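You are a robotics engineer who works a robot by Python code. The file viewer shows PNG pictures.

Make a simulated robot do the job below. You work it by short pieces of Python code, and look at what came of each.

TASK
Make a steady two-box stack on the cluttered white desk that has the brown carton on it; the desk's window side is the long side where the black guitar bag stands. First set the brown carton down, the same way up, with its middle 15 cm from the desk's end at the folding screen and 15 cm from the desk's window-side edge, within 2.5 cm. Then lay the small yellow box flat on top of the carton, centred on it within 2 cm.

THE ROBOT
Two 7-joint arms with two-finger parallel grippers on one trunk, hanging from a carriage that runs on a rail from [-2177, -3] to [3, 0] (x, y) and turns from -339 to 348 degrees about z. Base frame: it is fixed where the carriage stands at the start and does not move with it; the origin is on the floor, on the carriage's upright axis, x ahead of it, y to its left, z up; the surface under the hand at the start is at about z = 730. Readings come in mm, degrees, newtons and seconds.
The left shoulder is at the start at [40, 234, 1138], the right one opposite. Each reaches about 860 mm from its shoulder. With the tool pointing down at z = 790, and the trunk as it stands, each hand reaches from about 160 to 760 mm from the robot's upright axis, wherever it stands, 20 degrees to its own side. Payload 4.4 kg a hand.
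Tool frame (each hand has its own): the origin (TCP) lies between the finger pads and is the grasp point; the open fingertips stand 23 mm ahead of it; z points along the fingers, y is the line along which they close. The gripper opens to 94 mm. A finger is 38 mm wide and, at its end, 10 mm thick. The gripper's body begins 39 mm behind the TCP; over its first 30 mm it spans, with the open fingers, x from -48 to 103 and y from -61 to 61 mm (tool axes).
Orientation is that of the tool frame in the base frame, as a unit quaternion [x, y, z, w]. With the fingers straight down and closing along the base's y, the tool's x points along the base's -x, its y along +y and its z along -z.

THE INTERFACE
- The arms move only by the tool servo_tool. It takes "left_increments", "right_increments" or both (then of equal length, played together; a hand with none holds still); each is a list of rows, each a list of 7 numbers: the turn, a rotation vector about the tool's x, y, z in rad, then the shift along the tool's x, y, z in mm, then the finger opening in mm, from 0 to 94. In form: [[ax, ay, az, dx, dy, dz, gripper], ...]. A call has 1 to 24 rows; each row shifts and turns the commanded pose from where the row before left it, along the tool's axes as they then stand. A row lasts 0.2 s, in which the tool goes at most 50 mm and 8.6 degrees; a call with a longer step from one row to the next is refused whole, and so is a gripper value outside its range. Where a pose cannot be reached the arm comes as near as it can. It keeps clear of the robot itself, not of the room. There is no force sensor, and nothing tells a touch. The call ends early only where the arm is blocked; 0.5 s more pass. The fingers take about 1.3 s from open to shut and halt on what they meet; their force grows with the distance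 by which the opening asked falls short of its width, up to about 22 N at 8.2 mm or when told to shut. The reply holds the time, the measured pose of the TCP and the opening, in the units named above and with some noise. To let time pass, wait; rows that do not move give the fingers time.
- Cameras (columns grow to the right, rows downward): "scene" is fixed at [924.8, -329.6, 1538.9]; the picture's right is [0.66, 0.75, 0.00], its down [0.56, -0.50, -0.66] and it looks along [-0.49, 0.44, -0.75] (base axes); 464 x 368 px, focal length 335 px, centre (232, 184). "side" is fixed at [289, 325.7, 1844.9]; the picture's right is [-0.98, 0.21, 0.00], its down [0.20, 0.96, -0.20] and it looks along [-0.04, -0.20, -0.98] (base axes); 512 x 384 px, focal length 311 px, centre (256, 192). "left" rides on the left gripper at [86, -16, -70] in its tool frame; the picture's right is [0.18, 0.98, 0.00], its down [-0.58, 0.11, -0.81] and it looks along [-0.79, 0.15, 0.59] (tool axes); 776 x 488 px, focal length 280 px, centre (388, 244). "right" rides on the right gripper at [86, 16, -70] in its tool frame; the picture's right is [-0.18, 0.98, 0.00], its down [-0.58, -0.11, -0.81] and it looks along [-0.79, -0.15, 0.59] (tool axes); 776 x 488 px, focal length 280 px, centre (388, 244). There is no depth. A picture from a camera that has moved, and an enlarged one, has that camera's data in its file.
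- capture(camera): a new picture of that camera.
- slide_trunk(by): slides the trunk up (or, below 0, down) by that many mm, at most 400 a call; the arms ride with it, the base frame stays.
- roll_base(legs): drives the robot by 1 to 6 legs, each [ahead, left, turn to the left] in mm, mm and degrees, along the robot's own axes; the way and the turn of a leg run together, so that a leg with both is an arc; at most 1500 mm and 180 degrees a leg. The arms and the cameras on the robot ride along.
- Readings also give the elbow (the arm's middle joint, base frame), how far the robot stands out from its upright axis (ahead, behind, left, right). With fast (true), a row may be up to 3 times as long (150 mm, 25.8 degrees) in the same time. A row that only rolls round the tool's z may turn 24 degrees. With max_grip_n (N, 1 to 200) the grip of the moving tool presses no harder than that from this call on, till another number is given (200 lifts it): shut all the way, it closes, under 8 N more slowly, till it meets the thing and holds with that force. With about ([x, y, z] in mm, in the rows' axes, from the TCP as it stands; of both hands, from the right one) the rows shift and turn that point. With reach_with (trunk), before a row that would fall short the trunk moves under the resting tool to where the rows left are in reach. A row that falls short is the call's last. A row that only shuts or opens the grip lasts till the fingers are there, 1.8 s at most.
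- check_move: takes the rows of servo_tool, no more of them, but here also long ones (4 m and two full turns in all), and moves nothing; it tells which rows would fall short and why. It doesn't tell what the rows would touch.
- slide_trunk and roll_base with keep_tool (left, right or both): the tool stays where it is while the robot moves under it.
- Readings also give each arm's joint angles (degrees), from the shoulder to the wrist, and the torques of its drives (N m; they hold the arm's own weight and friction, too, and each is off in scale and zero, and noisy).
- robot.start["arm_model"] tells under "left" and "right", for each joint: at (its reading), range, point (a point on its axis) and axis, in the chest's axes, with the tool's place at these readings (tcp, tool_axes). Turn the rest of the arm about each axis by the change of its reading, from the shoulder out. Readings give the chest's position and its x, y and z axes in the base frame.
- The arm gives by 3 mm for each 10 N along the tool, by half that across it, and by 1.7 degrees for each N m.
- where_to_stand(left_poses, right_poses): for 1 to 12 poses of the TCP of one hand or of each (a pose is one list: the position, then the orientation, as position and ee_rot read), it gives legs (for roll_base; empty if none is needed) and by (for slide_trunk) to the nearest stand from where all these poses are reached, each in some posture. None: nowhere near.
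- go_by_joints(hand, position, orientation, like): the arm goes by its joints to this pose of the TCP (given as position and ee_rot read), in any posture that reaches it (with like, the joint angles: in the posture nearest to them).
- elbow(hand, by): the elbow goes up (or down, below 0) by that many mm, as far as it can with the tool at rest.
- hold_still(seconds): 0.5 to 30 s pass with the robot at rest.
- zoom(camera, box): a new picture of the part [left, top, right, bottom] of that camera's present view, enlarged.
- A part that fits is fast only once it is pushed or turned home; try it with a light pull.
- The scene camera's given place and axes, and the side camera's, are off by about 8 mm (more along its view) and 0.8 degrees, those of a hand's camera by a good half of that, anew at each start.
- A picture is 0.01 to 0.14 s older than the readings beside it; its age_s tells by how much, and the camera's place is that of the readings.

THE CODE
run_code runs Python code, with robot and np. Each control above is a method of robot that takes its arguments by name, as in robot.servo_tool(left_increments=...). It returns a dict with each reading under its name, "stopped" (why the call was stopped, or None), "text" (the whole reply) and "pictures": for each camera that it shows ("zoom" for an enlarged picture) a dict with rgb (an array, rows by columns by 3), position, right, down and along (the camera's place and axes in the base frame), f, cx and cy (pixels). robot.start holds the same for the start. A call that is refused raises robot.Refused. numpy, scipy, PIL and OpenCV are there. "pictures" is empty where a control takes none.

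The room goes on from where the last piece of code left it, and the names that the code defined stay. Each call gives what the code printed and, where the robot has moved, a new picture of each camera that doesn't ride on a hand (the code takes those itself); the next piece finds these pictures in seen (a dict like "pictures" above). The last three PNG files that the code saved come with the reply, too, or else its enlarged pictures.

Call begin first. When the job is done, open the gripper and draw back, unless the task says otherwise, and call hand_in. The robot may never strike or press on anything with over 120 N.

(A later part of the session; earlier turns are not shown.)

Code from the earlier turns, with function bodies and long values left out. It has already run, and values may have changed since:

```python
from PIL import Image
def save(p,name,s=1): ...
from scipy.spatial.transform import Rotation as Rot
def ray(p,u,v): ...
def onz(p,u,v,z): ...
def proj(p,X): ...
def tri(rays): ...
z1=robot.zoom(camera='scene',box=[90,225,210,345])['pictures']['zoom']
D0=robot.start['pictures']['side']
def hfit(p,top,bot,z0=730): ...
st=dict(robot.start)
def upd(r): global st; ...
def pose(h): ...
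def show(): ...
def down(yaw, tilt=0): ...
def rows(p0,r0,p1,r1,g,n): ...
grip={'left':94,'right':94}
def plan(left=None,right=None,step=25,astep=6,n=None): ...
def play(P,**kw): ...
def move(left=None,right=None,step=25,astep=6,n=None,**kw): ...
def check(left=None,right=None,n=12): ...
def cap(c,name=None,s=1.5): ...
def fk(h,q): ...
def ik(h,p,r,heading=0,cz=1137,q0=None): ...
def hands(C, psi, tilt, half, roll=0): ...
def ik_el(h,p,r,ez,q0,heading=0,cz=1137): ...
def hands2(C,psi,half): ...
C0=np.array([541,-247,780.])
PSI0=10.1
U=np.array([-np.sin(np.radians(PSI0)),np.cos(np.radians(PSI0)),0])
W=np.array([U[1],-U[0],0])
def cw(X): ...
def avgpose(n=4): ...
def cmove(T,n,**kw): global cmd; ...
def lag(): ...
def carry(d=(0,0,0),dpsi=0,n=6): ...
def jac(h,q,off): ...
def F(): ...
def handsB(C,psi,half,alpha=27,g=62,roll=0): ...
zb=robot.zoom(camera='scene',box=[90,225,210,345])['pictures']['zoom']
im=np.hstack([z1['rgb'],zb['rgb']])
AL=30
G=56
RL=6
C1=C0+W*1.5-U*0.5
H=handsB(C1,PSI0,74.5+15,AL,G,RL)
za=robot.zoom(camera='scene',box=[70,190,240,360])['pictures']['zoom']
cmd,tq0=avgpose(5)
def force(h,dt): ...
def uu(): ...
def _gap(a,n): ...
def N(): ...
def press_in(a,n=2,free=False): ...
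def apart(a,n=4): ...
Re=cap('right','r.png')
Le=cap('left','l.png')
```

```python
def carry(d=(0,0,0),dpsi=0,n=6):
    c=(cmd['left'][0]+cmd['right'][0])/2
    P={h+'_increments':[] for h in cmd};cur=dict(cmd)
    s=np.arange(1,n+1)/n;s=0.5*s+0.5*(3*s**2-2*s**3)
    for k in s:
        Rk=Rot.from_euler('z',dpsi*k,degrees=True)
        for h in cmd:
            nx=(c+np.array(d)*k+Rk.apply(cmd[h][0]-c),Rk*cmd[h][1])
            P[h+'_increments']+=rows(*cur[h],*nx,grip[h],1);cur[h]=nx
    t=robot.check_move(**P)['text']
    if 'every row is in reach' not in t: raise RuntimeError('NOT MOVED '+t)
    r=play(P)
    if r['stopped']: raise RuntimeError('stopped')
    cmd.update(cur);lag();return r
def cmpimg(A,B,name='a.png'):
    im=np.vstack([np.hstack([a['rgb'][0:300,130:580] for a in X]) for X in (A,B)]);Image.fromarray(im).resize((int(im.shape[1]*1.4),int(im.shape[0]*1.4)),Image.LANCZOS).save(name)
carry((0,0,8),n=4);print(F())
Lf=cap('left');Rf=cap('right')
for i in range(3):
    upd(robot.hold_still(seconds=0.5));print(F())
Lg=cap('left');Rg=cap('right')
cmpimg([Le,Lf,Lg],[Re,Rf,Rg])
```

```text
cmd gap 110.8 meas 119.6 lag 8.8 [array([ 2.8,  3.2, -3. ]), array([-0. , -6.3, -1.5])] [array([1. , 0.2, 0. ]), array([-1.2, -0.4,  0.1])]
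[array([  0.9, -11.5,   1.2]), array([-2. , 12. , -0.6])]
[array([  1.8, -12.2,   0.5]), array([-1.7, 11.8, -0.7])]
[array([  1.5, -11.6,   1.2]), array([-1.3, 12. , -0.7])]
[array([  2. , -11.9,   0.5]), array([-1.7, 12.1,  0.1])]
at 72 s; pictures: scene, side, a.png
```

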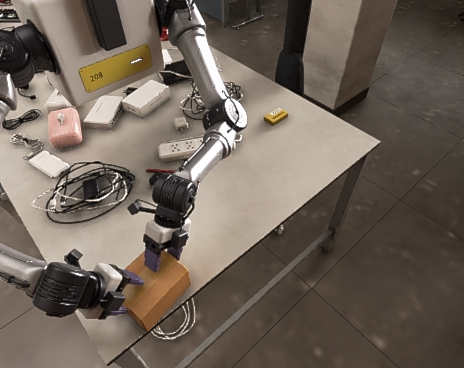

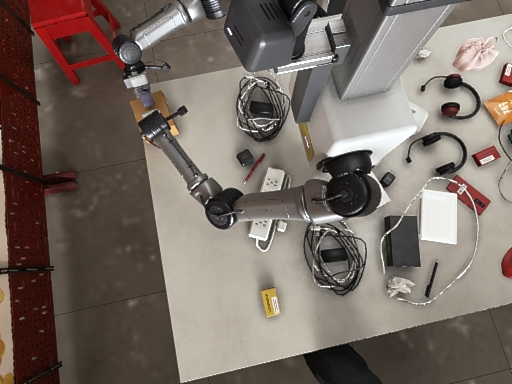

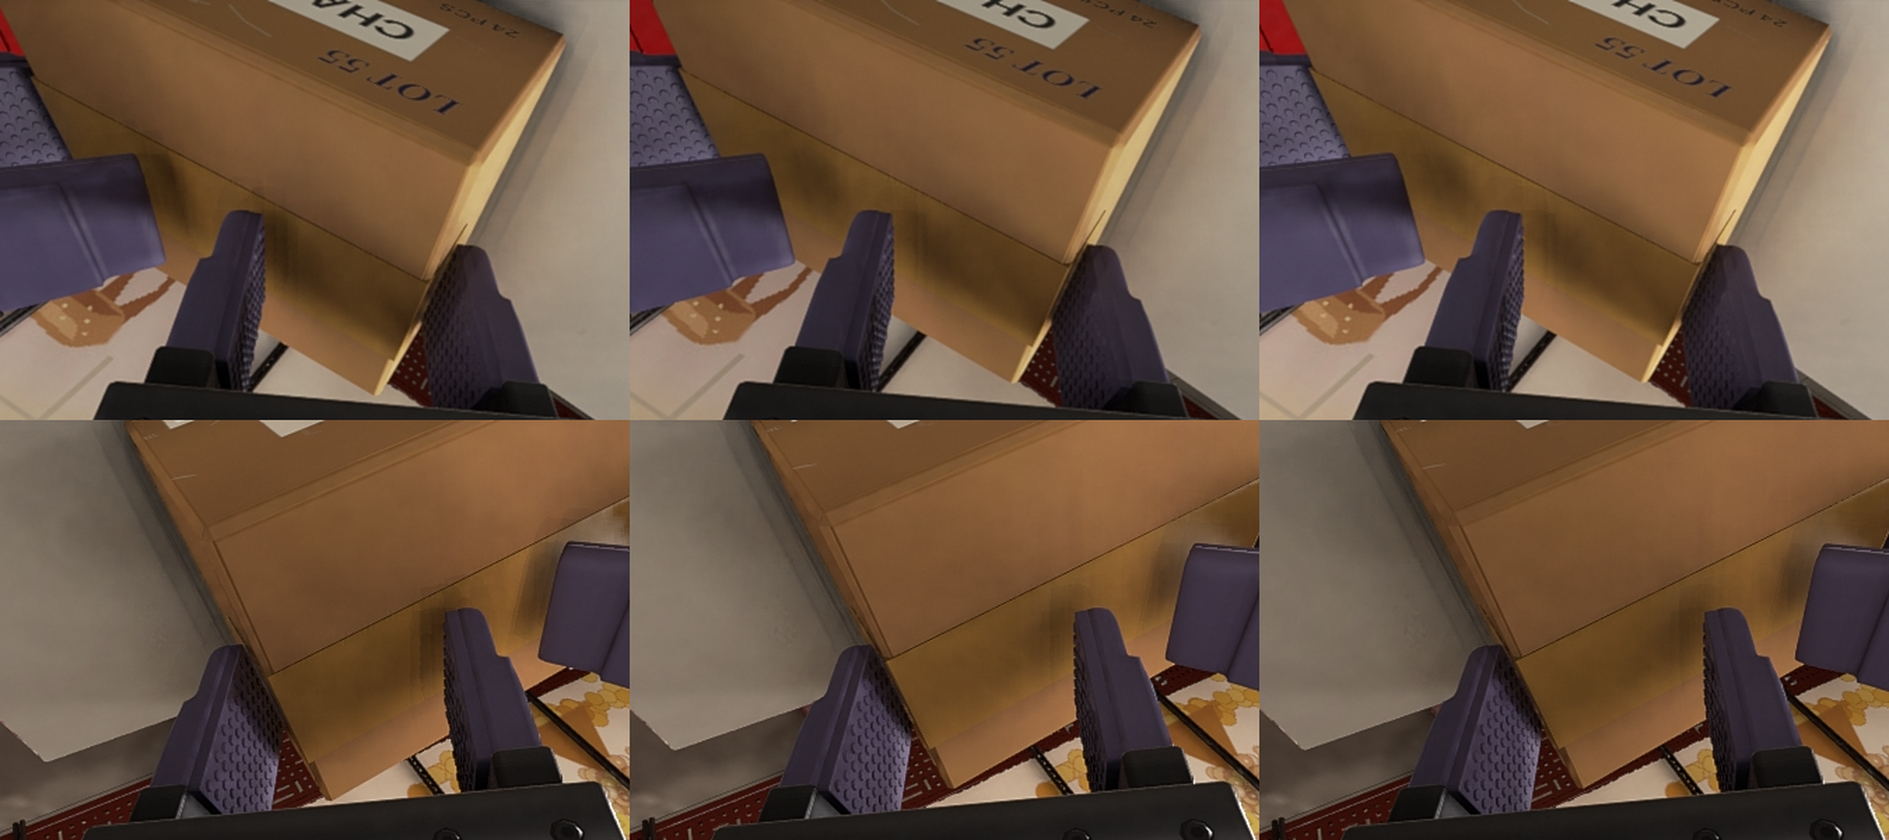

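```python
def Favg(n=4):
    A=[F()]
    for i in range(n):
        upd(robot.hold_still(seconds=0.5));A.append(F())
    A=np.array(A);u=uu();w=np.array([u[1],-u[0],0]);M=np.array([w,u,[0,0,1]])
    print('first (w,u,z)',(A[0]@M.T).round(1).tolist(),'mean',(A.mean(0)@M.T).round(1).tolist())
carry((0,0,-8),n=4);Favg()
La=cap('left');Ra=cap('right')
carry(U*25,n=5);Favg()
Lb=cap('left');Rb=cap('right')
carry(-W*18,n=3);Favg()
Lc=cap('left');Rc=cap('right')
cmpimg([La,Lb,Lc],[Ra,Rb,Rc])
```

```text
cmd gap 110.8 meas 119.2 lag 8.4 [array([ 1.5,  3.5, -3.6]), array([ 0.7, -5.2, -1.9])] [array([0.9, 0.2, 0. ]), array([-1.2, -0.4,  0.1])]
first (w,u,z) [[-0.8, -12.3, -0.8], [1.1, 12.0, -1.8]] mean [[-0.6, -12.0, -0.2], [0.8, 12.2, -1.4]]
cmd gap 110.8 meas 119.0 lag 8.2 [array([ 1.6,  2.5, -1. ]), array([-0.7, -6.3, -2. ])] [array([0.8, 0.2, 0. ]), array([-1.3, -0.4,  0.2])]
first (w,u,z) [[-0.3, -10.8, -0.3], [0.5, 13.0, -0.5]] mean [[-0.3, -10.9, -0.1], [1.2, 13.5, -0.8]]
cmd gap 110.8 meas 120.5 lag 9.7 [array([ 2.2,  4.9, -3.1]), array([-0.5, -5.5, -1.4])] [array([ 0.9,  0.3, -0.1]), array([-1.2, -0.4,  0.2])]
first (w,u,z) [[-0.9, -10.5, -0.1], [0.5, 12.0, -1.3]] mean [[-0.5, -11.0, -0.4], [0.9, 11.9, -1.0]]
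at 82 s; pictures: scene, side, a.png
```

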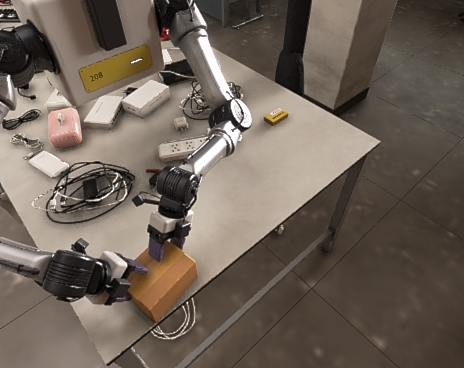

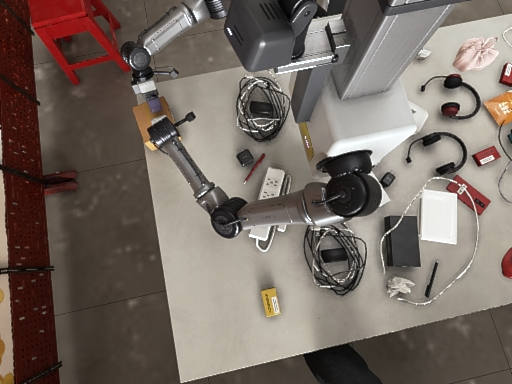

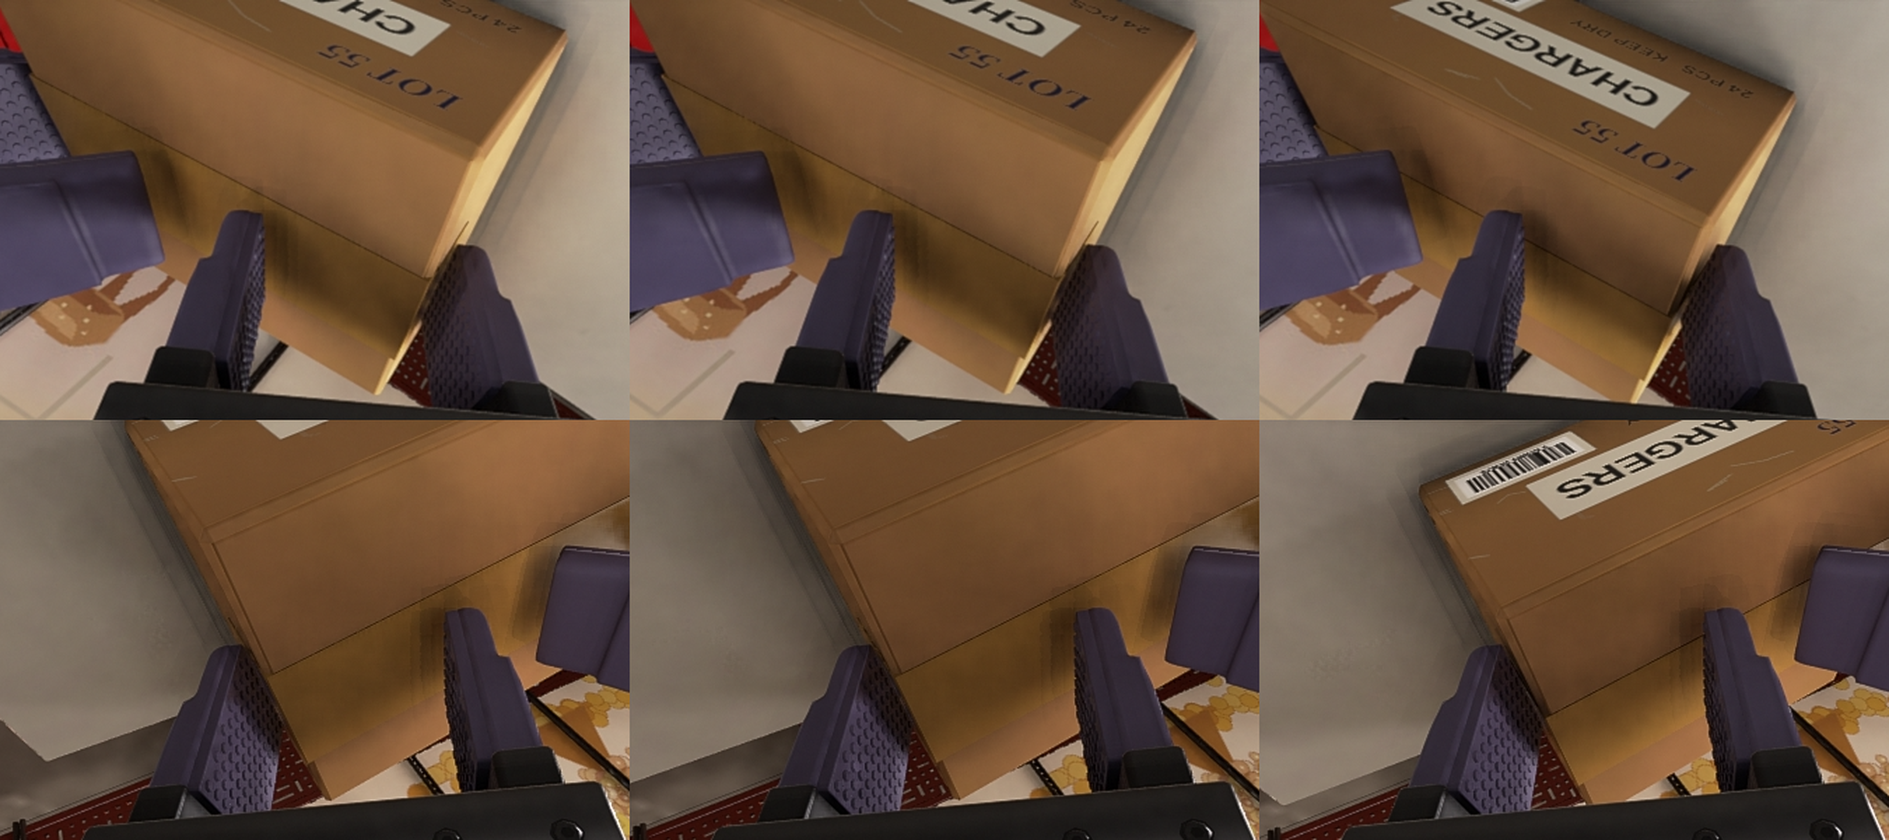

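```python
carry(W*18,n=4)
apart(4,3)
assert N()<9.5
apart(18,5)
assert N()<2
carry((0,0,90),n=6)
apart(60,5)
show()
za=robot.zoom(camera='scene',box=[90,215,220,345])['pictures']['zoom'];save(za,'a.png',2)
```

```text
cmd gap 110.8 meas 119.8 lag 9.0 [array([ 2.3,  5.2, -1.3]), array([-1.1, -4.6, -1.9])] [array([ 0.9,  0.3, -0. ]), array([-0.9, -0.4,  0.4])]
cmd gap 118.8 meas 120.7 lag 1.9 [array([-0.6, -0.6, -2.7]), array([-0.8, -2.6, -2.3])] [array([0.5, 0. , 0. ]), array([-0.5, -0.2,  0.4])]
   F [array([ 0.5, -5.1, -0.5]), array([-0. ,  6.5, -1.8])]
cmd gap 154.8 meas 157.3 lag 2.4 [array([ 0.1,  0.4, -2.3]), array([-0.2, -2.2, -1.7])] [array([ 0. , -0. , -0.1]), array([-0.1, -0.1,  0.5])]
   F [array([ 0.5, -0.4, -1.6]), array([ 0.6,  1.1, -1. ])]
cmd gap 154.8 meas 153.4 lag -1.4 [array([-0.9, -1.6, -0.4]), array([-1.4, -0.3, -0.9])] [array([ 0. , -0. , -0.1]), array([-0.1, -0.1,  0.5])]
cmd gap 274.8 meas 277.2 lag 2.3 [array([ 0.3,  0.7, -2.1]), array([-0.6, -1.9, -0.9])] [array([ 0. , -0. , -0.1]), array([ 0. , -0.2,  0.3])]
   F [array([ 0.9,  1.1, -1.1]), array([ 0.1, -0.6,  0.8])]
left [509.5 -87.  912.5] x [-0.979 -0.174 -0.105] z [ 0.176 -0.476 -0.861] open 55.8 q [53.8, 8.8, -57.8, 97.3, 53.8, -84.6, 78.2] el [350.7, 264.5, 932.2] tq [19.98, -3.63, 5.68, 6.18, 0.25, 0.36, -0.1]
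right [ 561.2 -359.3  915.1] x [-0.98  -0.17  -0.104] z [ 0.003  0.508 -0.861] open 56.1 q [55.7, 54.6, -50.2, 82.9, 98.1, -86.6, 9.7] el [246.4, -526.9, 1022.2] tq [21.1, 6.57, 7.34, 2.41, 0.56, -0.21, 0.53]
base [0.8, -4.8, -0.0] chest [-0.4, 0.4, 1137.0] out [611.0, 94.0, 335.0, 604.0] t 88.3
at 88 s; pictures: scene, side, a.png
```

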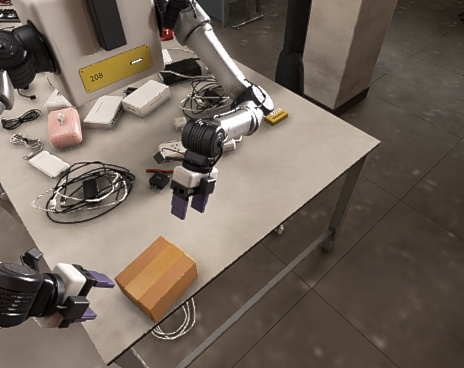

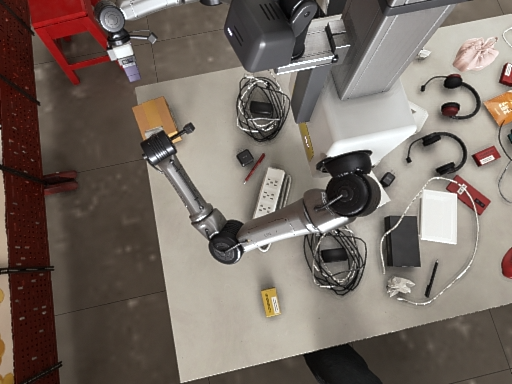

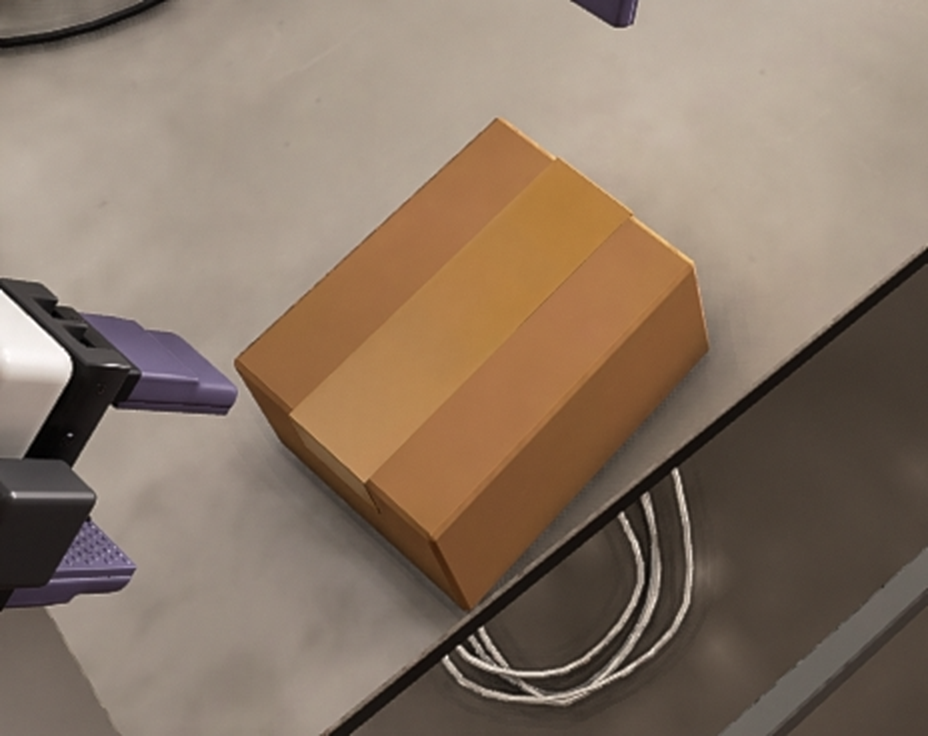

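```python
P4=np.array([onz(za,u/2,v/2,810) for u,v in((498,118),(694,261),(434,543),(234,362))])
print([cw(p) for p in P4],[round(np.linalg.norm(P4[i]-P4[i-1])) for i in range(4)])
e=(P4[0]+P4[1]-P4[2]-P4[3]);PSI=np.degrees(np.arctan2(e[1],e[0]))-90
C2=P4.mean(0)+W*5.5+U*0.7;C2[2]=788;print(C2,PSI)
HL,HW=74.5,59
def handsC(C,psi,back=0,g=60):
    Rz=Rot.from_euler('z',psi,degrees=True);u=Rz.apply([0,1,0]);w=Rz.apply([1,0,0]);out={}
    for h,s in(('left',1),('right',-1)):
        corner=np.array(C)+s*(u*HL-w*HW);o=s*(u-w)/np.sqrt(2)
        yaw=np.degrees(np.arctan2(o[1],o[0]))-180
        out[h]=(corner+o*(19-g/2+back),down(yaw))
    return out
G=60;grip['left']=grip['right']=G
for C,psi,Hd,cz in((C2,PSI,0,1137),([458,510,788],10,48,1137),([458,510,788],10,48,1060)):
    hs=handsC(C,psi)
    for h in hs: print(h,*ik(h,*hs[h],Hd,cz,q0=[55,20,-60,80,80,-70,28 if h=='left' else -100]))
H=handsC(C2+[0,0,110],PSI,45)
check(**H)
r=move(**H,step=12,astep=6);show()
```

```text
[array([-63.7, 100.1, 810. ]), array([ 53.3, 102.2, 810. ]), array([ 56. , -47.9, 810. ]), array([-63.2, -48.2, 810. ])] [148, 117, 150, 119]
[ 537.30307581 -219.97606813  788.        ] 10.690403827167913
left [ 70.  -9. -95.  67.  72. -81.  44.] 0.0 [ 381.  144. 1009.]
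right [  71.   39.  -88.   76.   78.  -76. -108.] 0.0 [ 333. -446. 1034.]
left [ 72.   3. -82.  33.  74. -79. -52.] 0.0 [ 102.  443. 1023.]
right [ 72.   3. -82.  34.  74. -79. -66.] 0.0 [ 431.  147. 1023.]
left [ 80.   8. -88.  44.  82. -83. -46.] 0.0 [ 85. 474. 993.]
right [ 80.   8. -88.  45.  83. -83. -60.] 0.0 [463. 134. 994.]
every row is in reach
left [ 436.4 -139.8  897.9] x [-0.824  0.567 -0.001] z [-0.001 -0.004 -1.   ] open 60.0 q [68.6, -3.5, -78.1, 87.5, 67.6, -101.2, 51.9] el [388.9, 182.4, 1007.8] tq [20.14, -4.46, 6.56, 5.41, 0.22, -0.2, -0.08]
right [ 637.3 -301.1  897.3] x [ 0.826 -0.563 -0.001] z [-0.002 -0.001 -1.   ] open 59.8 q [71.4, 37.6, -69.4, 71.3, 73.3, -93.8, -115.2] el [340.2, -439.9, 1048.1] tq [25.19, 2.12, 6.87, 2.3, 0.21, -0.24, 0.6]
base [0.8, -4.8, -0.0] chest [0.8, -0.6, 1137.8] out [726.0, 94.0, 295.0, 519.0] t 93.5
at 93 s; pictures: scene, side
```

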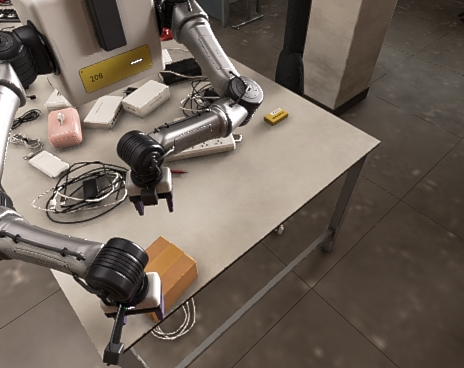

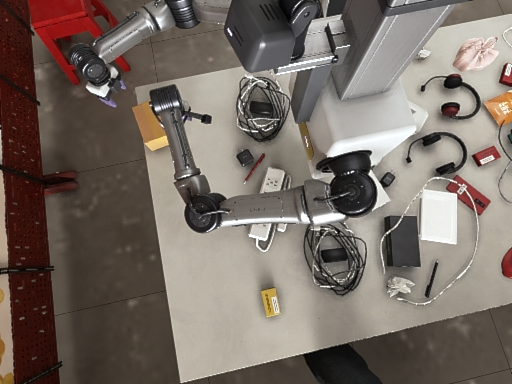

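```python
H=handsC(C2+[0,0,50],PSI,25);check(**H)
r=move(**H,step=10)
H=handsC(C2,PSI,20);check(**H)
r=move(**H,step=8);show()
Rd=cap('right','r.png');Ld=cap('left','l.png')
```

```text
every row is in reach
every row is in reach
left [ 457.9 -153.3  788.2] x [-0.829  0.559  0.   ] z [ 0.004  0.007 -1.   ] open 60.0 q [61.4, -6.9, -84.0, 73.0, 59.8, -90.5, 44.2] el [365.4, 161.7, 962.9] tq [19.92, -6.07, 7.24, 5.42, 0.16, -0.08, 0.04]
right [ 618.2 -287.1  788.6] x [ 0.825 -0.566  0.006] z [ 0.009  0.001 -1.   ] open 59.8 q [61.8, 36.3, -71.0, 70.6, 68.2, -83.5, -113.9] el [323.7, -434.3, 995.4] tq [24.5, 2.97, 6.06, 2.42, 0.15, -0.2, 0.57]
base [0.8, -4.8, -0.0] chest [0.6, -0.5, 1137.8] out [705.0, 94.0, 298.0, 511.0] t 97.1
at 97 s; pictures: scene, side, r.png, l.png
```

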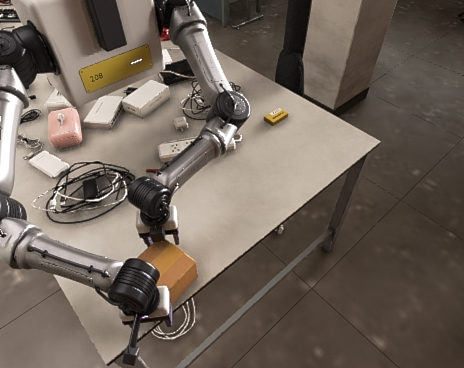

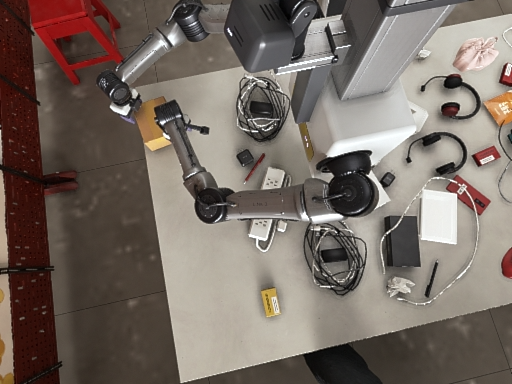

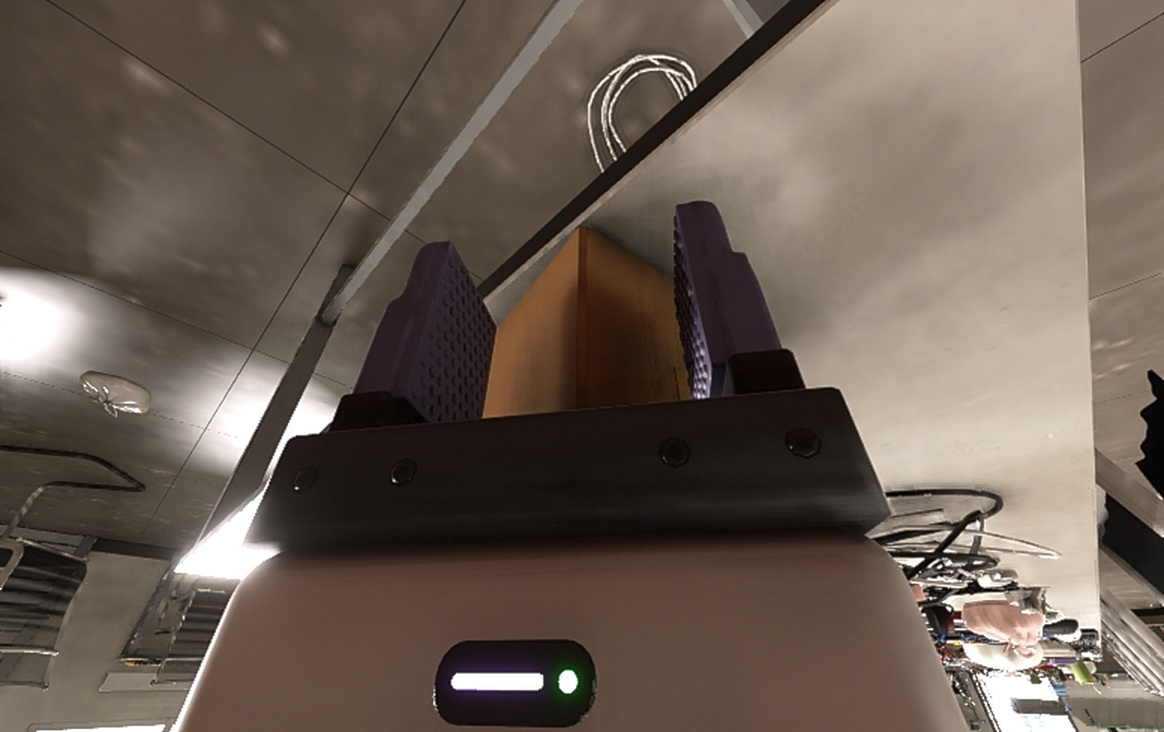

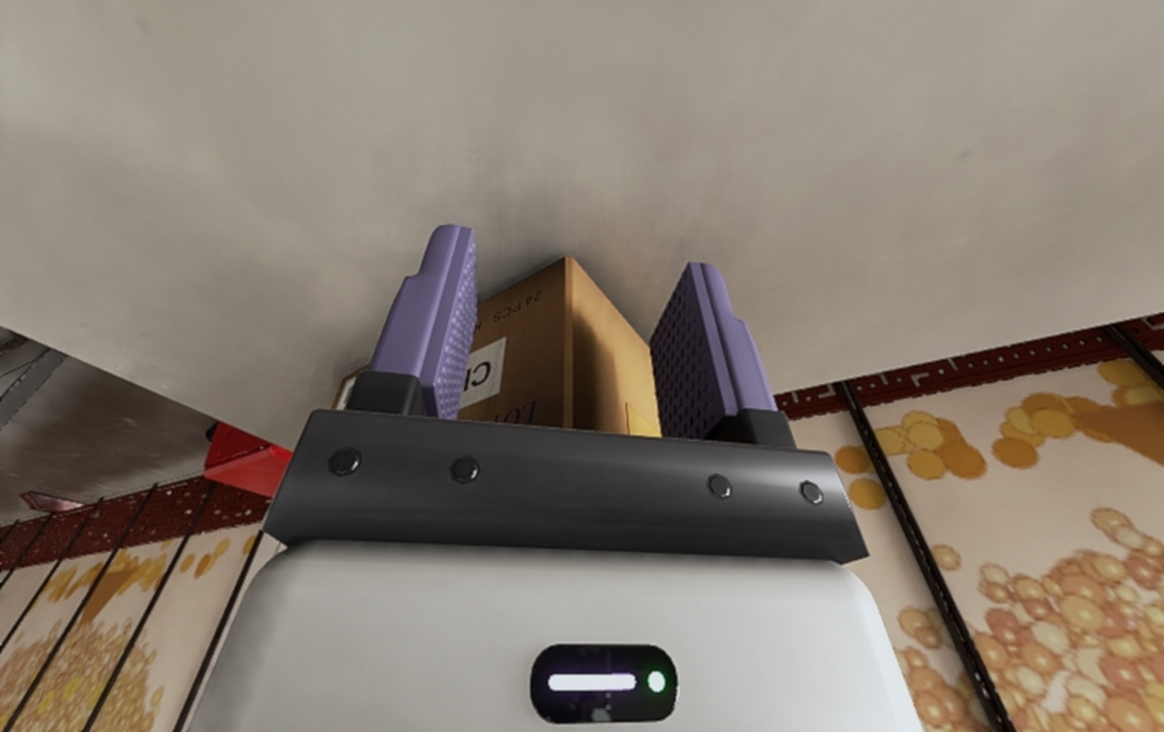

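```python
cmd,tq0=avgpose(5)
def force(h,dt):
    J=jac(h,st[h+'_joint angles'],np.array([-19,0,0.]))
    w=1/np.array([.8,.8,.6,.6,.15,.15,.1])
    F=np.linalg.lstsq(J[:3].T*w[:,None],dt*w,rcond=None)[0]
    return F.round(1),(dt-J[:3].T@F).round(1)
H=handsC(C2,PSI,5)
cmove(H,5);lag();print(F())
for i in range(10):
    press_in(1.5)
    if N()>9.5: break
La=cap('left');Ra=cap('right')
carry((0,0,8),n=4);print(F())
Lb=cap('left');Rb=cap('right')
Favg(3)
Lc=cap('left');Rc=cap('right')
cmpimg([La,Lb,Lc],[Ra,Rb,Rc])
```

```text
cmd gap 178.2 meas 180.0 lag 1.8 [array([-0.6,  2.5, -0.7]), array([-0.6, -0.3,  0.1])] [array([-0.1,  0.1, -0.2]), array([-0. ,  0.3, -0.2])]
[array([-0. , -0.3,  0.3]), array([-0.5, -0.3, -0.6])]
cmd gap 175.2 meas 177.1 lag 2.0 [array([-0.7,  0.9, -0.6]), array([ 0.2, -1.1,  1.3])] [array([-0.1,  0.1, -0.2]), array([-0.1,  0.1, -0.1])]
   F [array([ 0.1, -0.6, -0.1]), array([-1.2,  1. , -0.1])] open 60.0 60.0
cmd gap 172.2 meas 171.7 lag -0.5 [array([1. , 0.1, 0.7]), array([-0.9, -1.3,  1.5])] [array([-0.1,  0.1, -0.2]), array([-0.1,  0.1, -0.1])]
   F [array([-0.6, -0.2,  0.9]), array([-1.8,  1. , -0.1])] open 60.0 60.1
cmd gap 169.2 meas 172.0 lag 2.9 [array([-0.8,  0.3, -0.7]), array([ 0.6, -2.4,  1.4])] [array([-0.1,  0.1, -0.1]), array([-0.1,  0.1, -0.1])]
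   F [array([ 1. , -2.3, -0.8]), array([-2.5,  1. , -0.1])] open 60.2 60.1
cmd gap 166.2 meas 171.1 lag 5.0 [array([-1.8,  0.8, -0.8]), array([ 1.7, -2.9,  1.3])] [array([ 0.1,  0.1, -0. ]), array([0. , 0.1, 0.2])]
   F [array([ 2.3, -4. , -1.4]), array([-3.7,  3.1, -2.6])] open 60.3 60.5
cmd gap 163.2 meas 169.7 lag 6.5 [array([-1.1,  2.1, -0.6]), array([ 2.4, -3.9,  1.3])] [array([0. , 0.1, 0.3]), array([0. , 0. , 0.2])]
   F [array([ 5.3, -8.1, -1.6]), array([-4.2,  6.5, -2.2])] open 60.8 60.9
cmd gap 160.2 meas 168.4 lag 8.2 [array([-2.2,  2.5, -0.7]), array([ 2.5, -4.5,  1.2])] [array([0. , 0.1, 0.1]), array([0. , 0. , 0.2])]
   F [array([  8.6, -10.6,  -2.4]), array([-7.1,  8.5, -1.4])] open 61.2 60.9
cmd gap 160.2 meas 167.1 lag 6.9 [array([-3.3,  3.1, -2. ]), array([-0.9, -4.6, -1.6])] [array([ 0.1,  0.2, -0. ]), array([ 0. ,  0. , -0.1])]
[array([ 7.5, -9. ,  2.4]), array([-9.6,  9.4,  2.9])]
first (w,u,z) [[-1.8, -11.6, 2.4], [0.7, 13.4, 2.9]] mean [[-1.6, -12.4, 2.3], [1.0, 13.6, 3.1]]
at 108 s; pictures: scene, side, a.png
```

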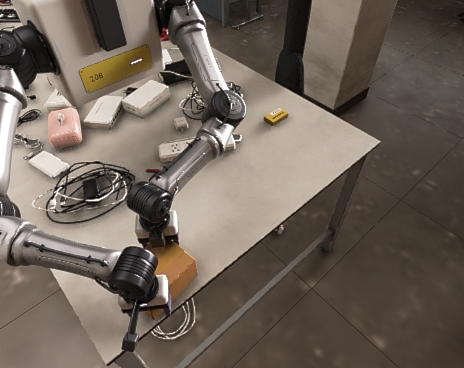

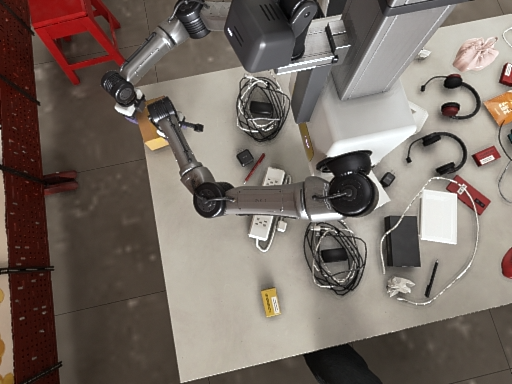

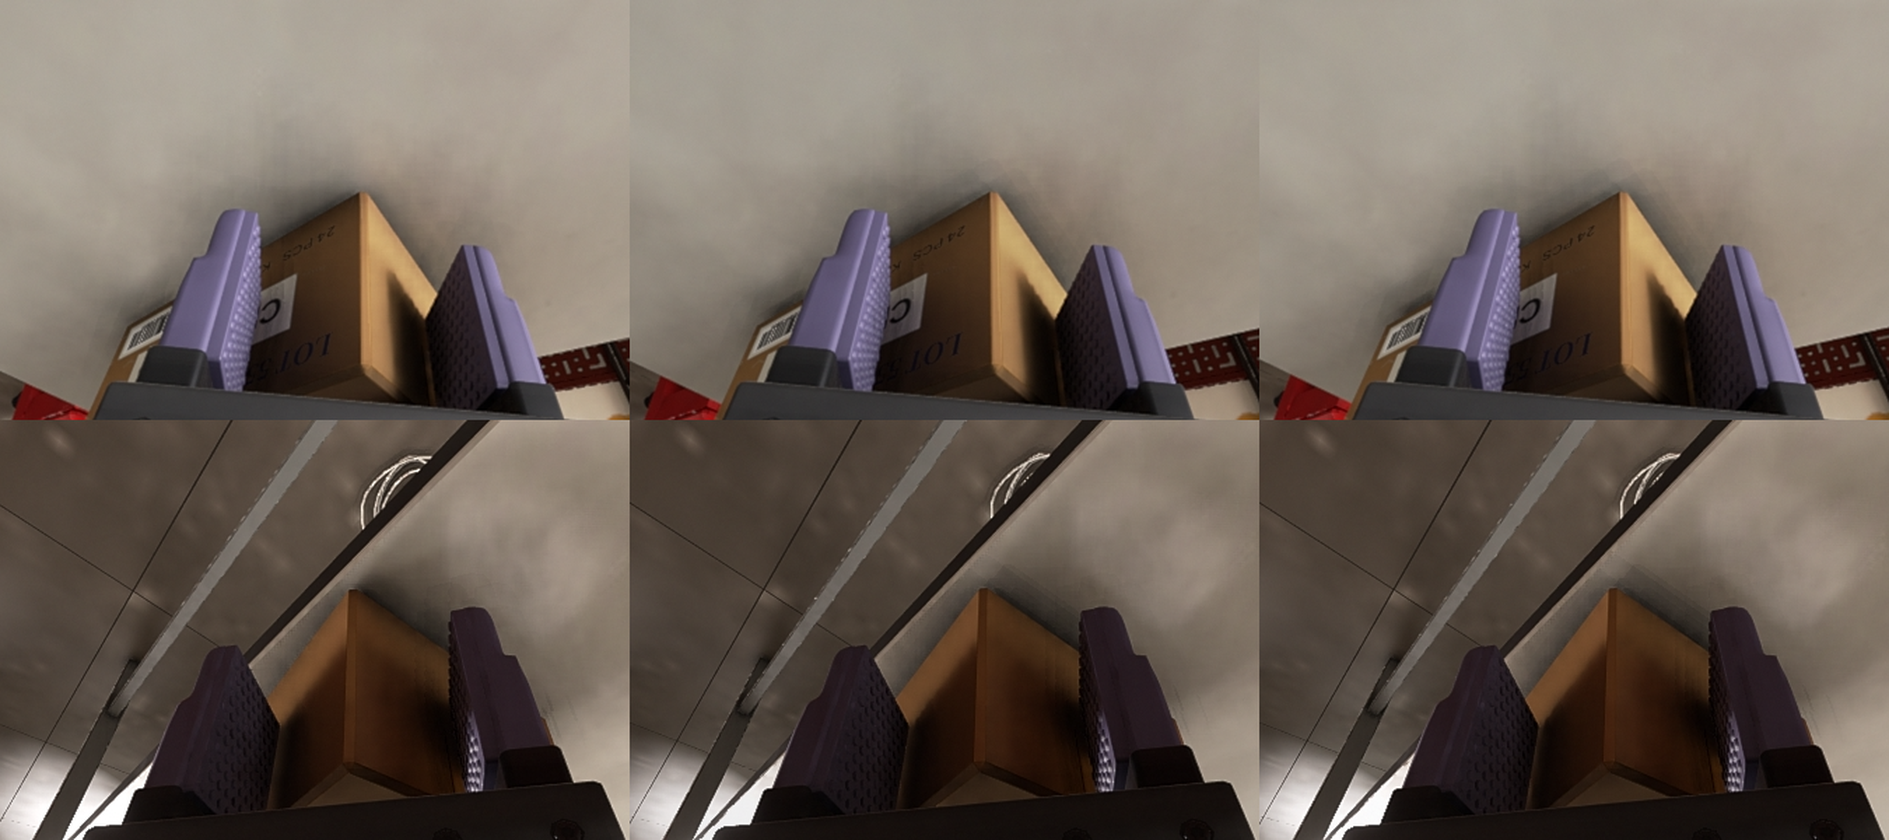

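```python
press_in(1.0)
def cen(): return (cmd['left'][0]+cmd['right'][0])/2
def cen_m(): return (pose('left')[0]+pose('right')[0])/2
def psi():
    u=uu();return np.degrees(np.arctan2(u[1],u[0]))-DIAG
u=uu();DIAG=np.degrees(np.arctan2(u[1],u[0]))-PSI
def goto(x,y,z,ps,n): 
    r=carry(np.array([x,y,z])-cen(),ps-psi(),n);print('centre',cen_m().round(1),'psi',round(psi(),1),'open',st['left_opening'],st['right_opening']);return r
print('strip',[onz(D0,*p,755).round() for p in((268,168),(285,171),(268,241),(249,236),(262,251),(240,160),(244,183),(265,153))])
goto(510,-190,803,8,8)
Lb=cap('left');Rb=cap('right')
goto(500,-80,803,0,12)
Lc=cap('left');Rc=cap('right');show()
cmpimg([La,Lb,Lc],[Ra,Rb,Rc])
```

```text
cmd gap 158.2 meas 167.0 lag 8.9 [array([-4. ,  3.5, -1.7]), array([ 0.1, -5.4, -1.3])] [array([ 0.1,  0.1, -0. ]), array([-0. , -0.1, -0.1])]
   F [array([  8.4, -11.3,   2.6]), array([-9.6, 10.5,  2.8])] open 61.3 61.8
strip [array([181.,  29., 755.]), array([123.,  53., 755.]), array([238., 285., 755.]), array([299., 255., 755.]), array([265., 314., 755.]), array([275., -22., 755.]), array([278.,  66., 755.]), array([180., -29., 755.])]
cmd gap 158.2 meas 168.8 lag 10.7 [array([-4.3,  3.8, -2.4]), array([ 2. , -5.1,  0. ])] [array([0., 0., 0.]), array([-0.1, -0.2, -0.2])]
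centre [ 508.8 -190.6  801.8] psi 8.0 open 61.8 62.3
cmd gap 158.2 meas 168.6 lag 10.5 [array([-3.6,  4.7, -2.6]), array([ 1.1, -4.9, -2.3])] [array([-0.2,  0.2,  0.1]), array([-0.4,  0.2,  0.1])]
centre [498.8 -80.1 800.6] psi 0.0 open 61.8 61.8
left [447.8 -12.9 800.4] x [-0.708  0.706  0.   ] z [-0.003 -0.003 -1.   ] open 61.8 q [62.1, 15.3, -84.2, 97.4, 63.3, -91.3, 35.6] el [366.6, 304.5, 969.8] tq [22.82, -6.78, 9.88, 4.92, -0.47, 1.65, -0.21]
right [ 549.7 -147.3  800.7] x [ 0.708 -0.706  0.003] z [-0.003 -0.007 -1.   ] open 61.8 q [59.8, 29.7, -72.5, 88.3, 63.9, -90.8, -80.7] el [340.8, -393.9, 975.6] tq [22.29, -6.55, 6.39, 7.33, 2.06, 0.61, 0.63]
base [0.8, -4.8, -0.0] chest [-0.7, 0.7, 1137.7] out [624.0, 94.0, 364.0, 473.0] t 113.0
at 113 s; pictures: scene, side, a.png
```

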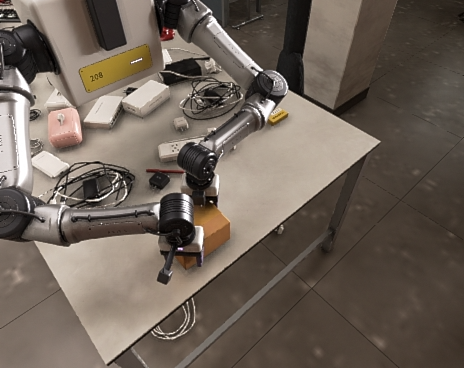

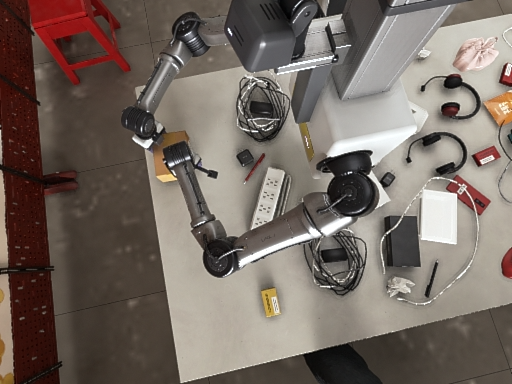

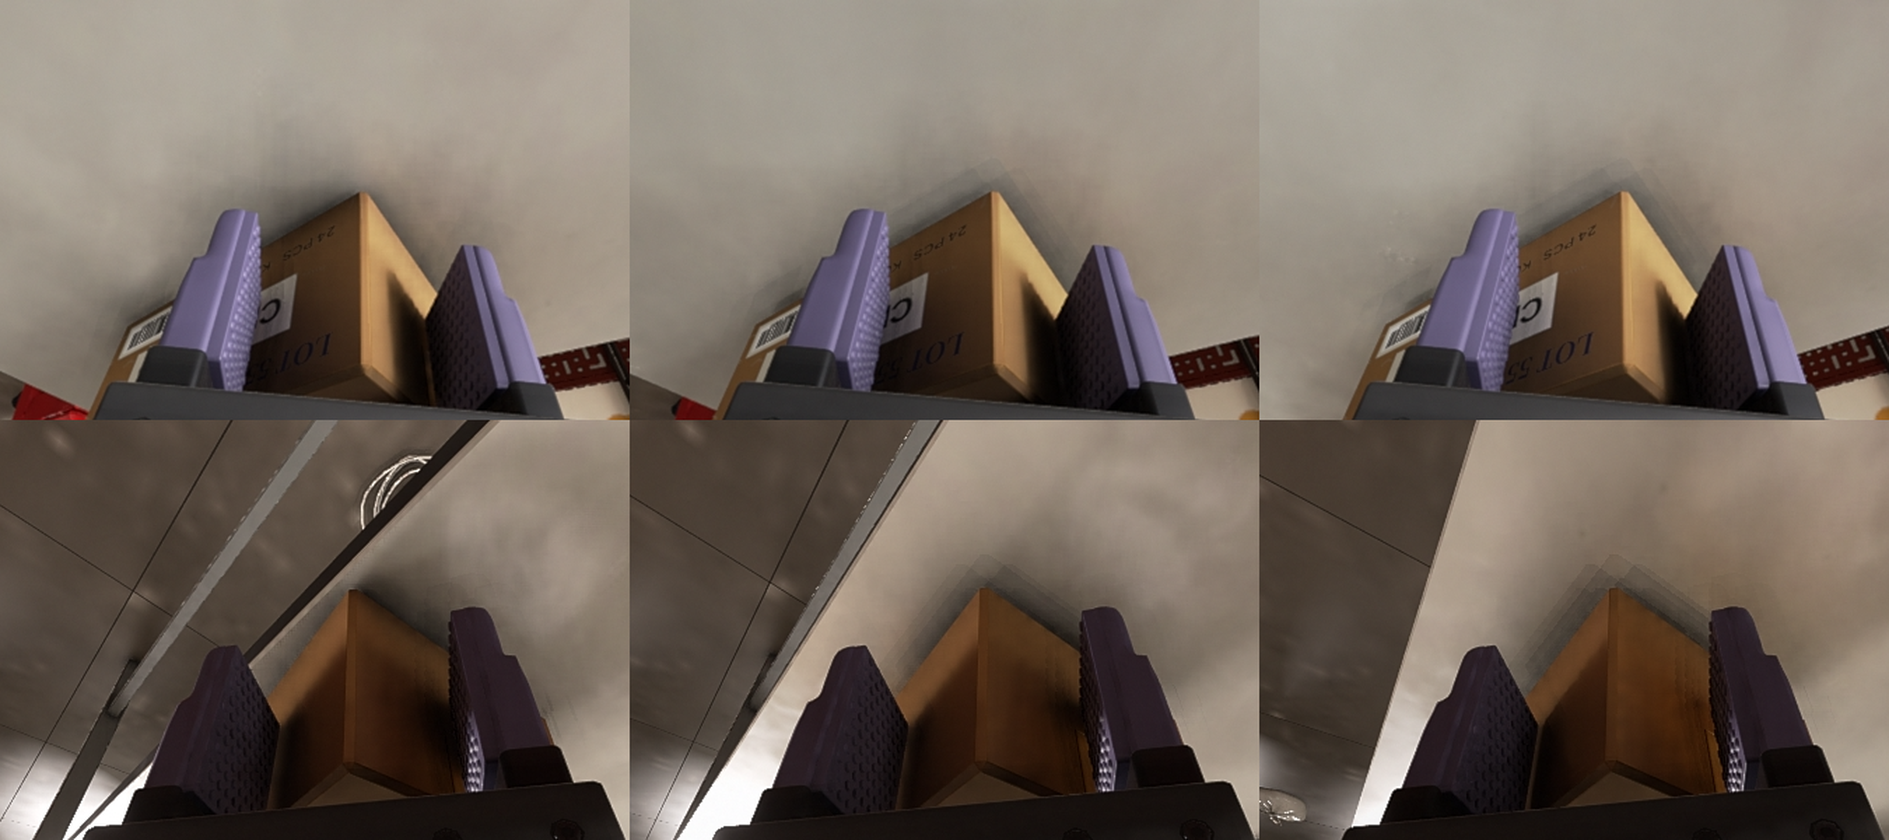

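```python
def heading():
    a=st['chest axes'][0];return np.degrees(np.arctan2(a[1],a[0]))
def turn(deg):
    h0=heading();b0=np.array(st['robot x, y, heading'][:2]+[0])
    r=upd(robot.roll_base(legs=[[0,0,deg]]))
    dh=heading()-h0;b1=np.array(st['robot x, y, heading'][:2]+[0])
    Rz=Rot.from_euler('z',dh,degrees=True)
    for h in cmd: cmd[h]=(Rz.apply(cmd[h][0])+(b1-b0),Rz*cmd[h][1])
    print('turned',round(dh,2),st['robot x, y, heading'],'chest',st['chest position']);lag()
    print('centre',cen_m().round(1),'psi',round(psi(),1),'open',st['left_opening'],st['right_opening'])
    if r['stopped']: raise RuntimeError(r['text'])
    return r
goto(500,-80,794,0,3)
r=turn(5)
Lb=cap('left');Rb=cap('right')
goto(*(cen()+[0,0,9]),psi(),3)
Lc=cap('left');Rc=cap('right');show()
cmpimg([La,Lb,Lc],[Ra,Rb,Rc])
```

```text
cmd gap 158.2 meas 167.8 lag 9.7 [array([-2.9,  3.6, -2.9]), array([ 2. , -4.8, -1.6])] [array([-0.1,  0.3,  0.1]), array([-0.4,  0.2,  0.1])]
centre [499.6 -80.6 791.8] psi -0.0 open 61.8 61.8
turned 5.09 [-1.7, 2.1, 5.0] chest [-0.6, 0.2, 1137.7]
cmd gap 158.2 meas 168.0 lag 9.9 [array([-1.3, -4.6, -3.6]), array([  4.2, -13. ,  -1.2])] [array([-0.2,  0.2,  0.1]), array([-0.4,  0.2,  0. ])]
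centre [504.1 -37.2 791.6] psi 5.1 open 61.8 61.8
cmd gap 158.2 meas 167.8 lag 9.6 [array([-0.5, -3. , -2.6]), array([  4.4, -11.6,  -2.1])] [array([-0.2,  0.2,  0. ]), array([-0.4, -0.1,  0. ])]
centre [504.6 -35.7 800.6] psi 5.1 open 61.8 61.9
left [448.2  26.4 800.4] x [-0.767  0.641  0.001] z [-0.003 -0.003 -1.   ] open 61.8 q [62.0, 15.2, -84.2, 97.3, 63.2, -91.3, 35.4] el [338.3, 333.0, 967.1] tq [22.91, -7.16, 10.32, 5.1, -0.75, 1.81, -0.21]
right [561.  -97.8 800.9] x [ 0.767 -0.641  0.006] z [ 0.002 -0.007 -1.   ] open 61.9 q [59.6, 29.9, -72.5, 88.5, 63.8, -90.8, -80.6] el [371.3, -364.5, 973.6] tq [21.42, -7.1, 5.83, 8.09, 2.32, 0.56, 0.56]
base [-1.7, 2.1, 5.0] chest [-0.5, 0.6, 1137.7] out [624.0, 94.0, 364.0, 474.0] t 116.4
at 116 s; pictures: scene, side, a.png
```

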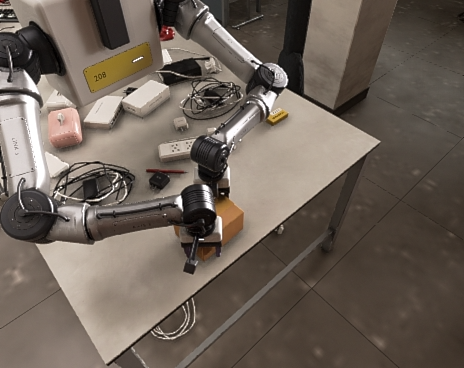

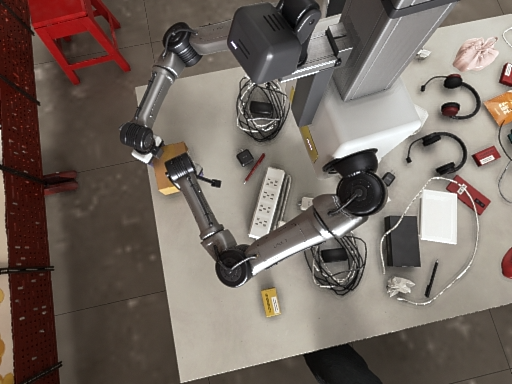

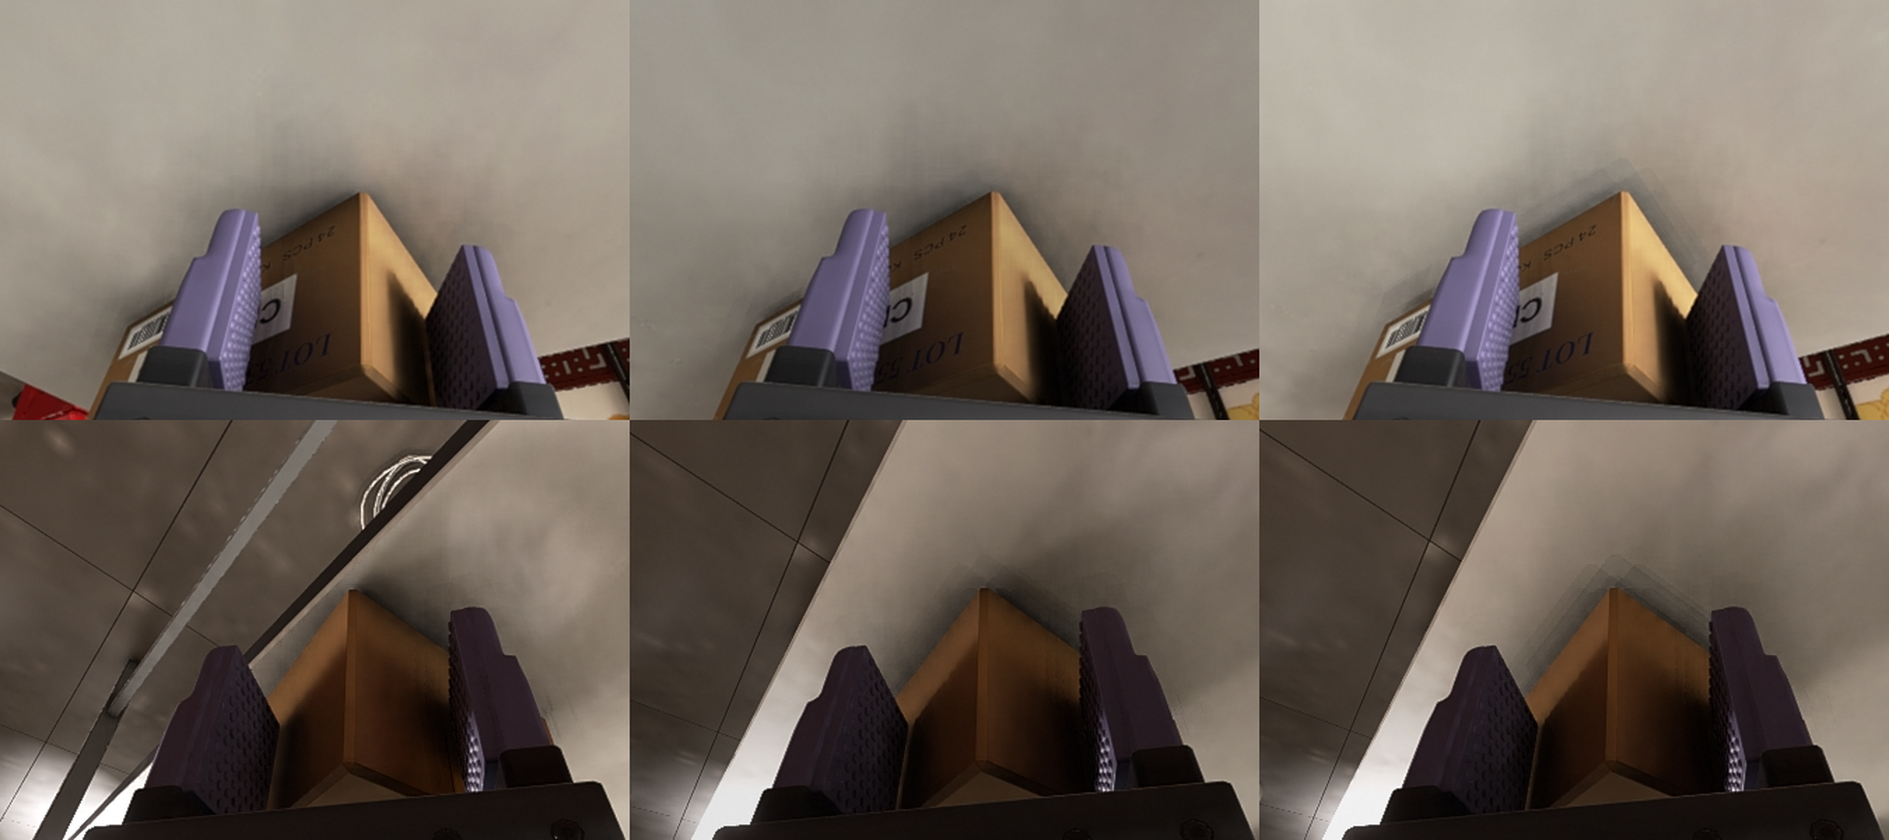

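```python
def recentre():
    d=cen_m()-cen();d[2]=0
    for h in cmd: cmd[h]=(cmd[h][0]+d,cmd[h][1])
def turn(deg):
    h0=heading()
    r=upd(robot.roll_base(legs=[[0,0,deg]]))
    dh=heading()-h0;Rz=Rot.from_euler('z',dh,degrees=True)
    for h in cmd: cmd[h]=(Rz.apply(cmd[h][0]),Rz*cmd[h][1])
    print('turned',round(dh,2),st['robot x, y, heading'],'chest',st['chest position']);lag()
    print('centre',cen_m().round(1),'psi',round(psi(),1),'open',st['left_opening'],st['right_opening'])
    if r['stopped']: raise RuntimeError(r['text'])
    return r
recentre()
turn(17)
goto(525,250,803,8,14)
Lb=cap('left');Rb=cap('right');show()
cmpimg([La,Lb],[Ra,Rb])
```

```text
turned 17.17 [-2.5, 0.7, 22.0] chest [-0.7, 0.9, 1137.7]
cmd gap 158.2 meas 166.9 lag 8.8 [array([-2.3,  3.8, -2.7]), array([ 4.1, -2.6, -1.5])] [array([-0.2,  0. ,  0. ]), array([-0.4, -0.2, -0.1])]
centre [493.6 115.4 800.9] psi 22.3 open 61.8 61.9
cmd gap 158.2 meas 168.3 lag 10.2 [array([-2.9,  6. , -2.4]), array([ 1.4, -4.2, -2.4])] [array([0. , 0.4, 0. ]), array([-0.3,  0.1, -0.1])]
centre [524.2 250.9 800.6] psi 8.0 open 62.3 61.4
left [465.3 311.  800.6] x [-0.799  0.602  0.005] z [-0.006  0.    -1.   ] open 62.3 q [65.7, 26.4, -82.0, 86.4, 68.7, -85.8, 0.0] el [187.1, 482.0, 999.4] tq [24.1, -7.09, 9.72, 6.94, 0.47, 1.8, -0.07]
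right [583.2 190.8 800.6] x [ 0.798 -0.603  0.002] z [-0.002 -0.006 -1.   ] open 61.4 q [63.6, 10.1, -71.5, 63.3, 60.9, -89.8, -71.7] el [453.0, -106.7, 980.9] tq [24.35, -10.36, 5.94, 7.71, 1.75, 0.71, 0.52]
base [-2.5, 0.7, 22.0] chest [-0.5, 0.4, 1137.7] out [668.0, 94.0, 447.0, 352.0] t 121.4
at 121 s; pictures: scene, side, a.png
```

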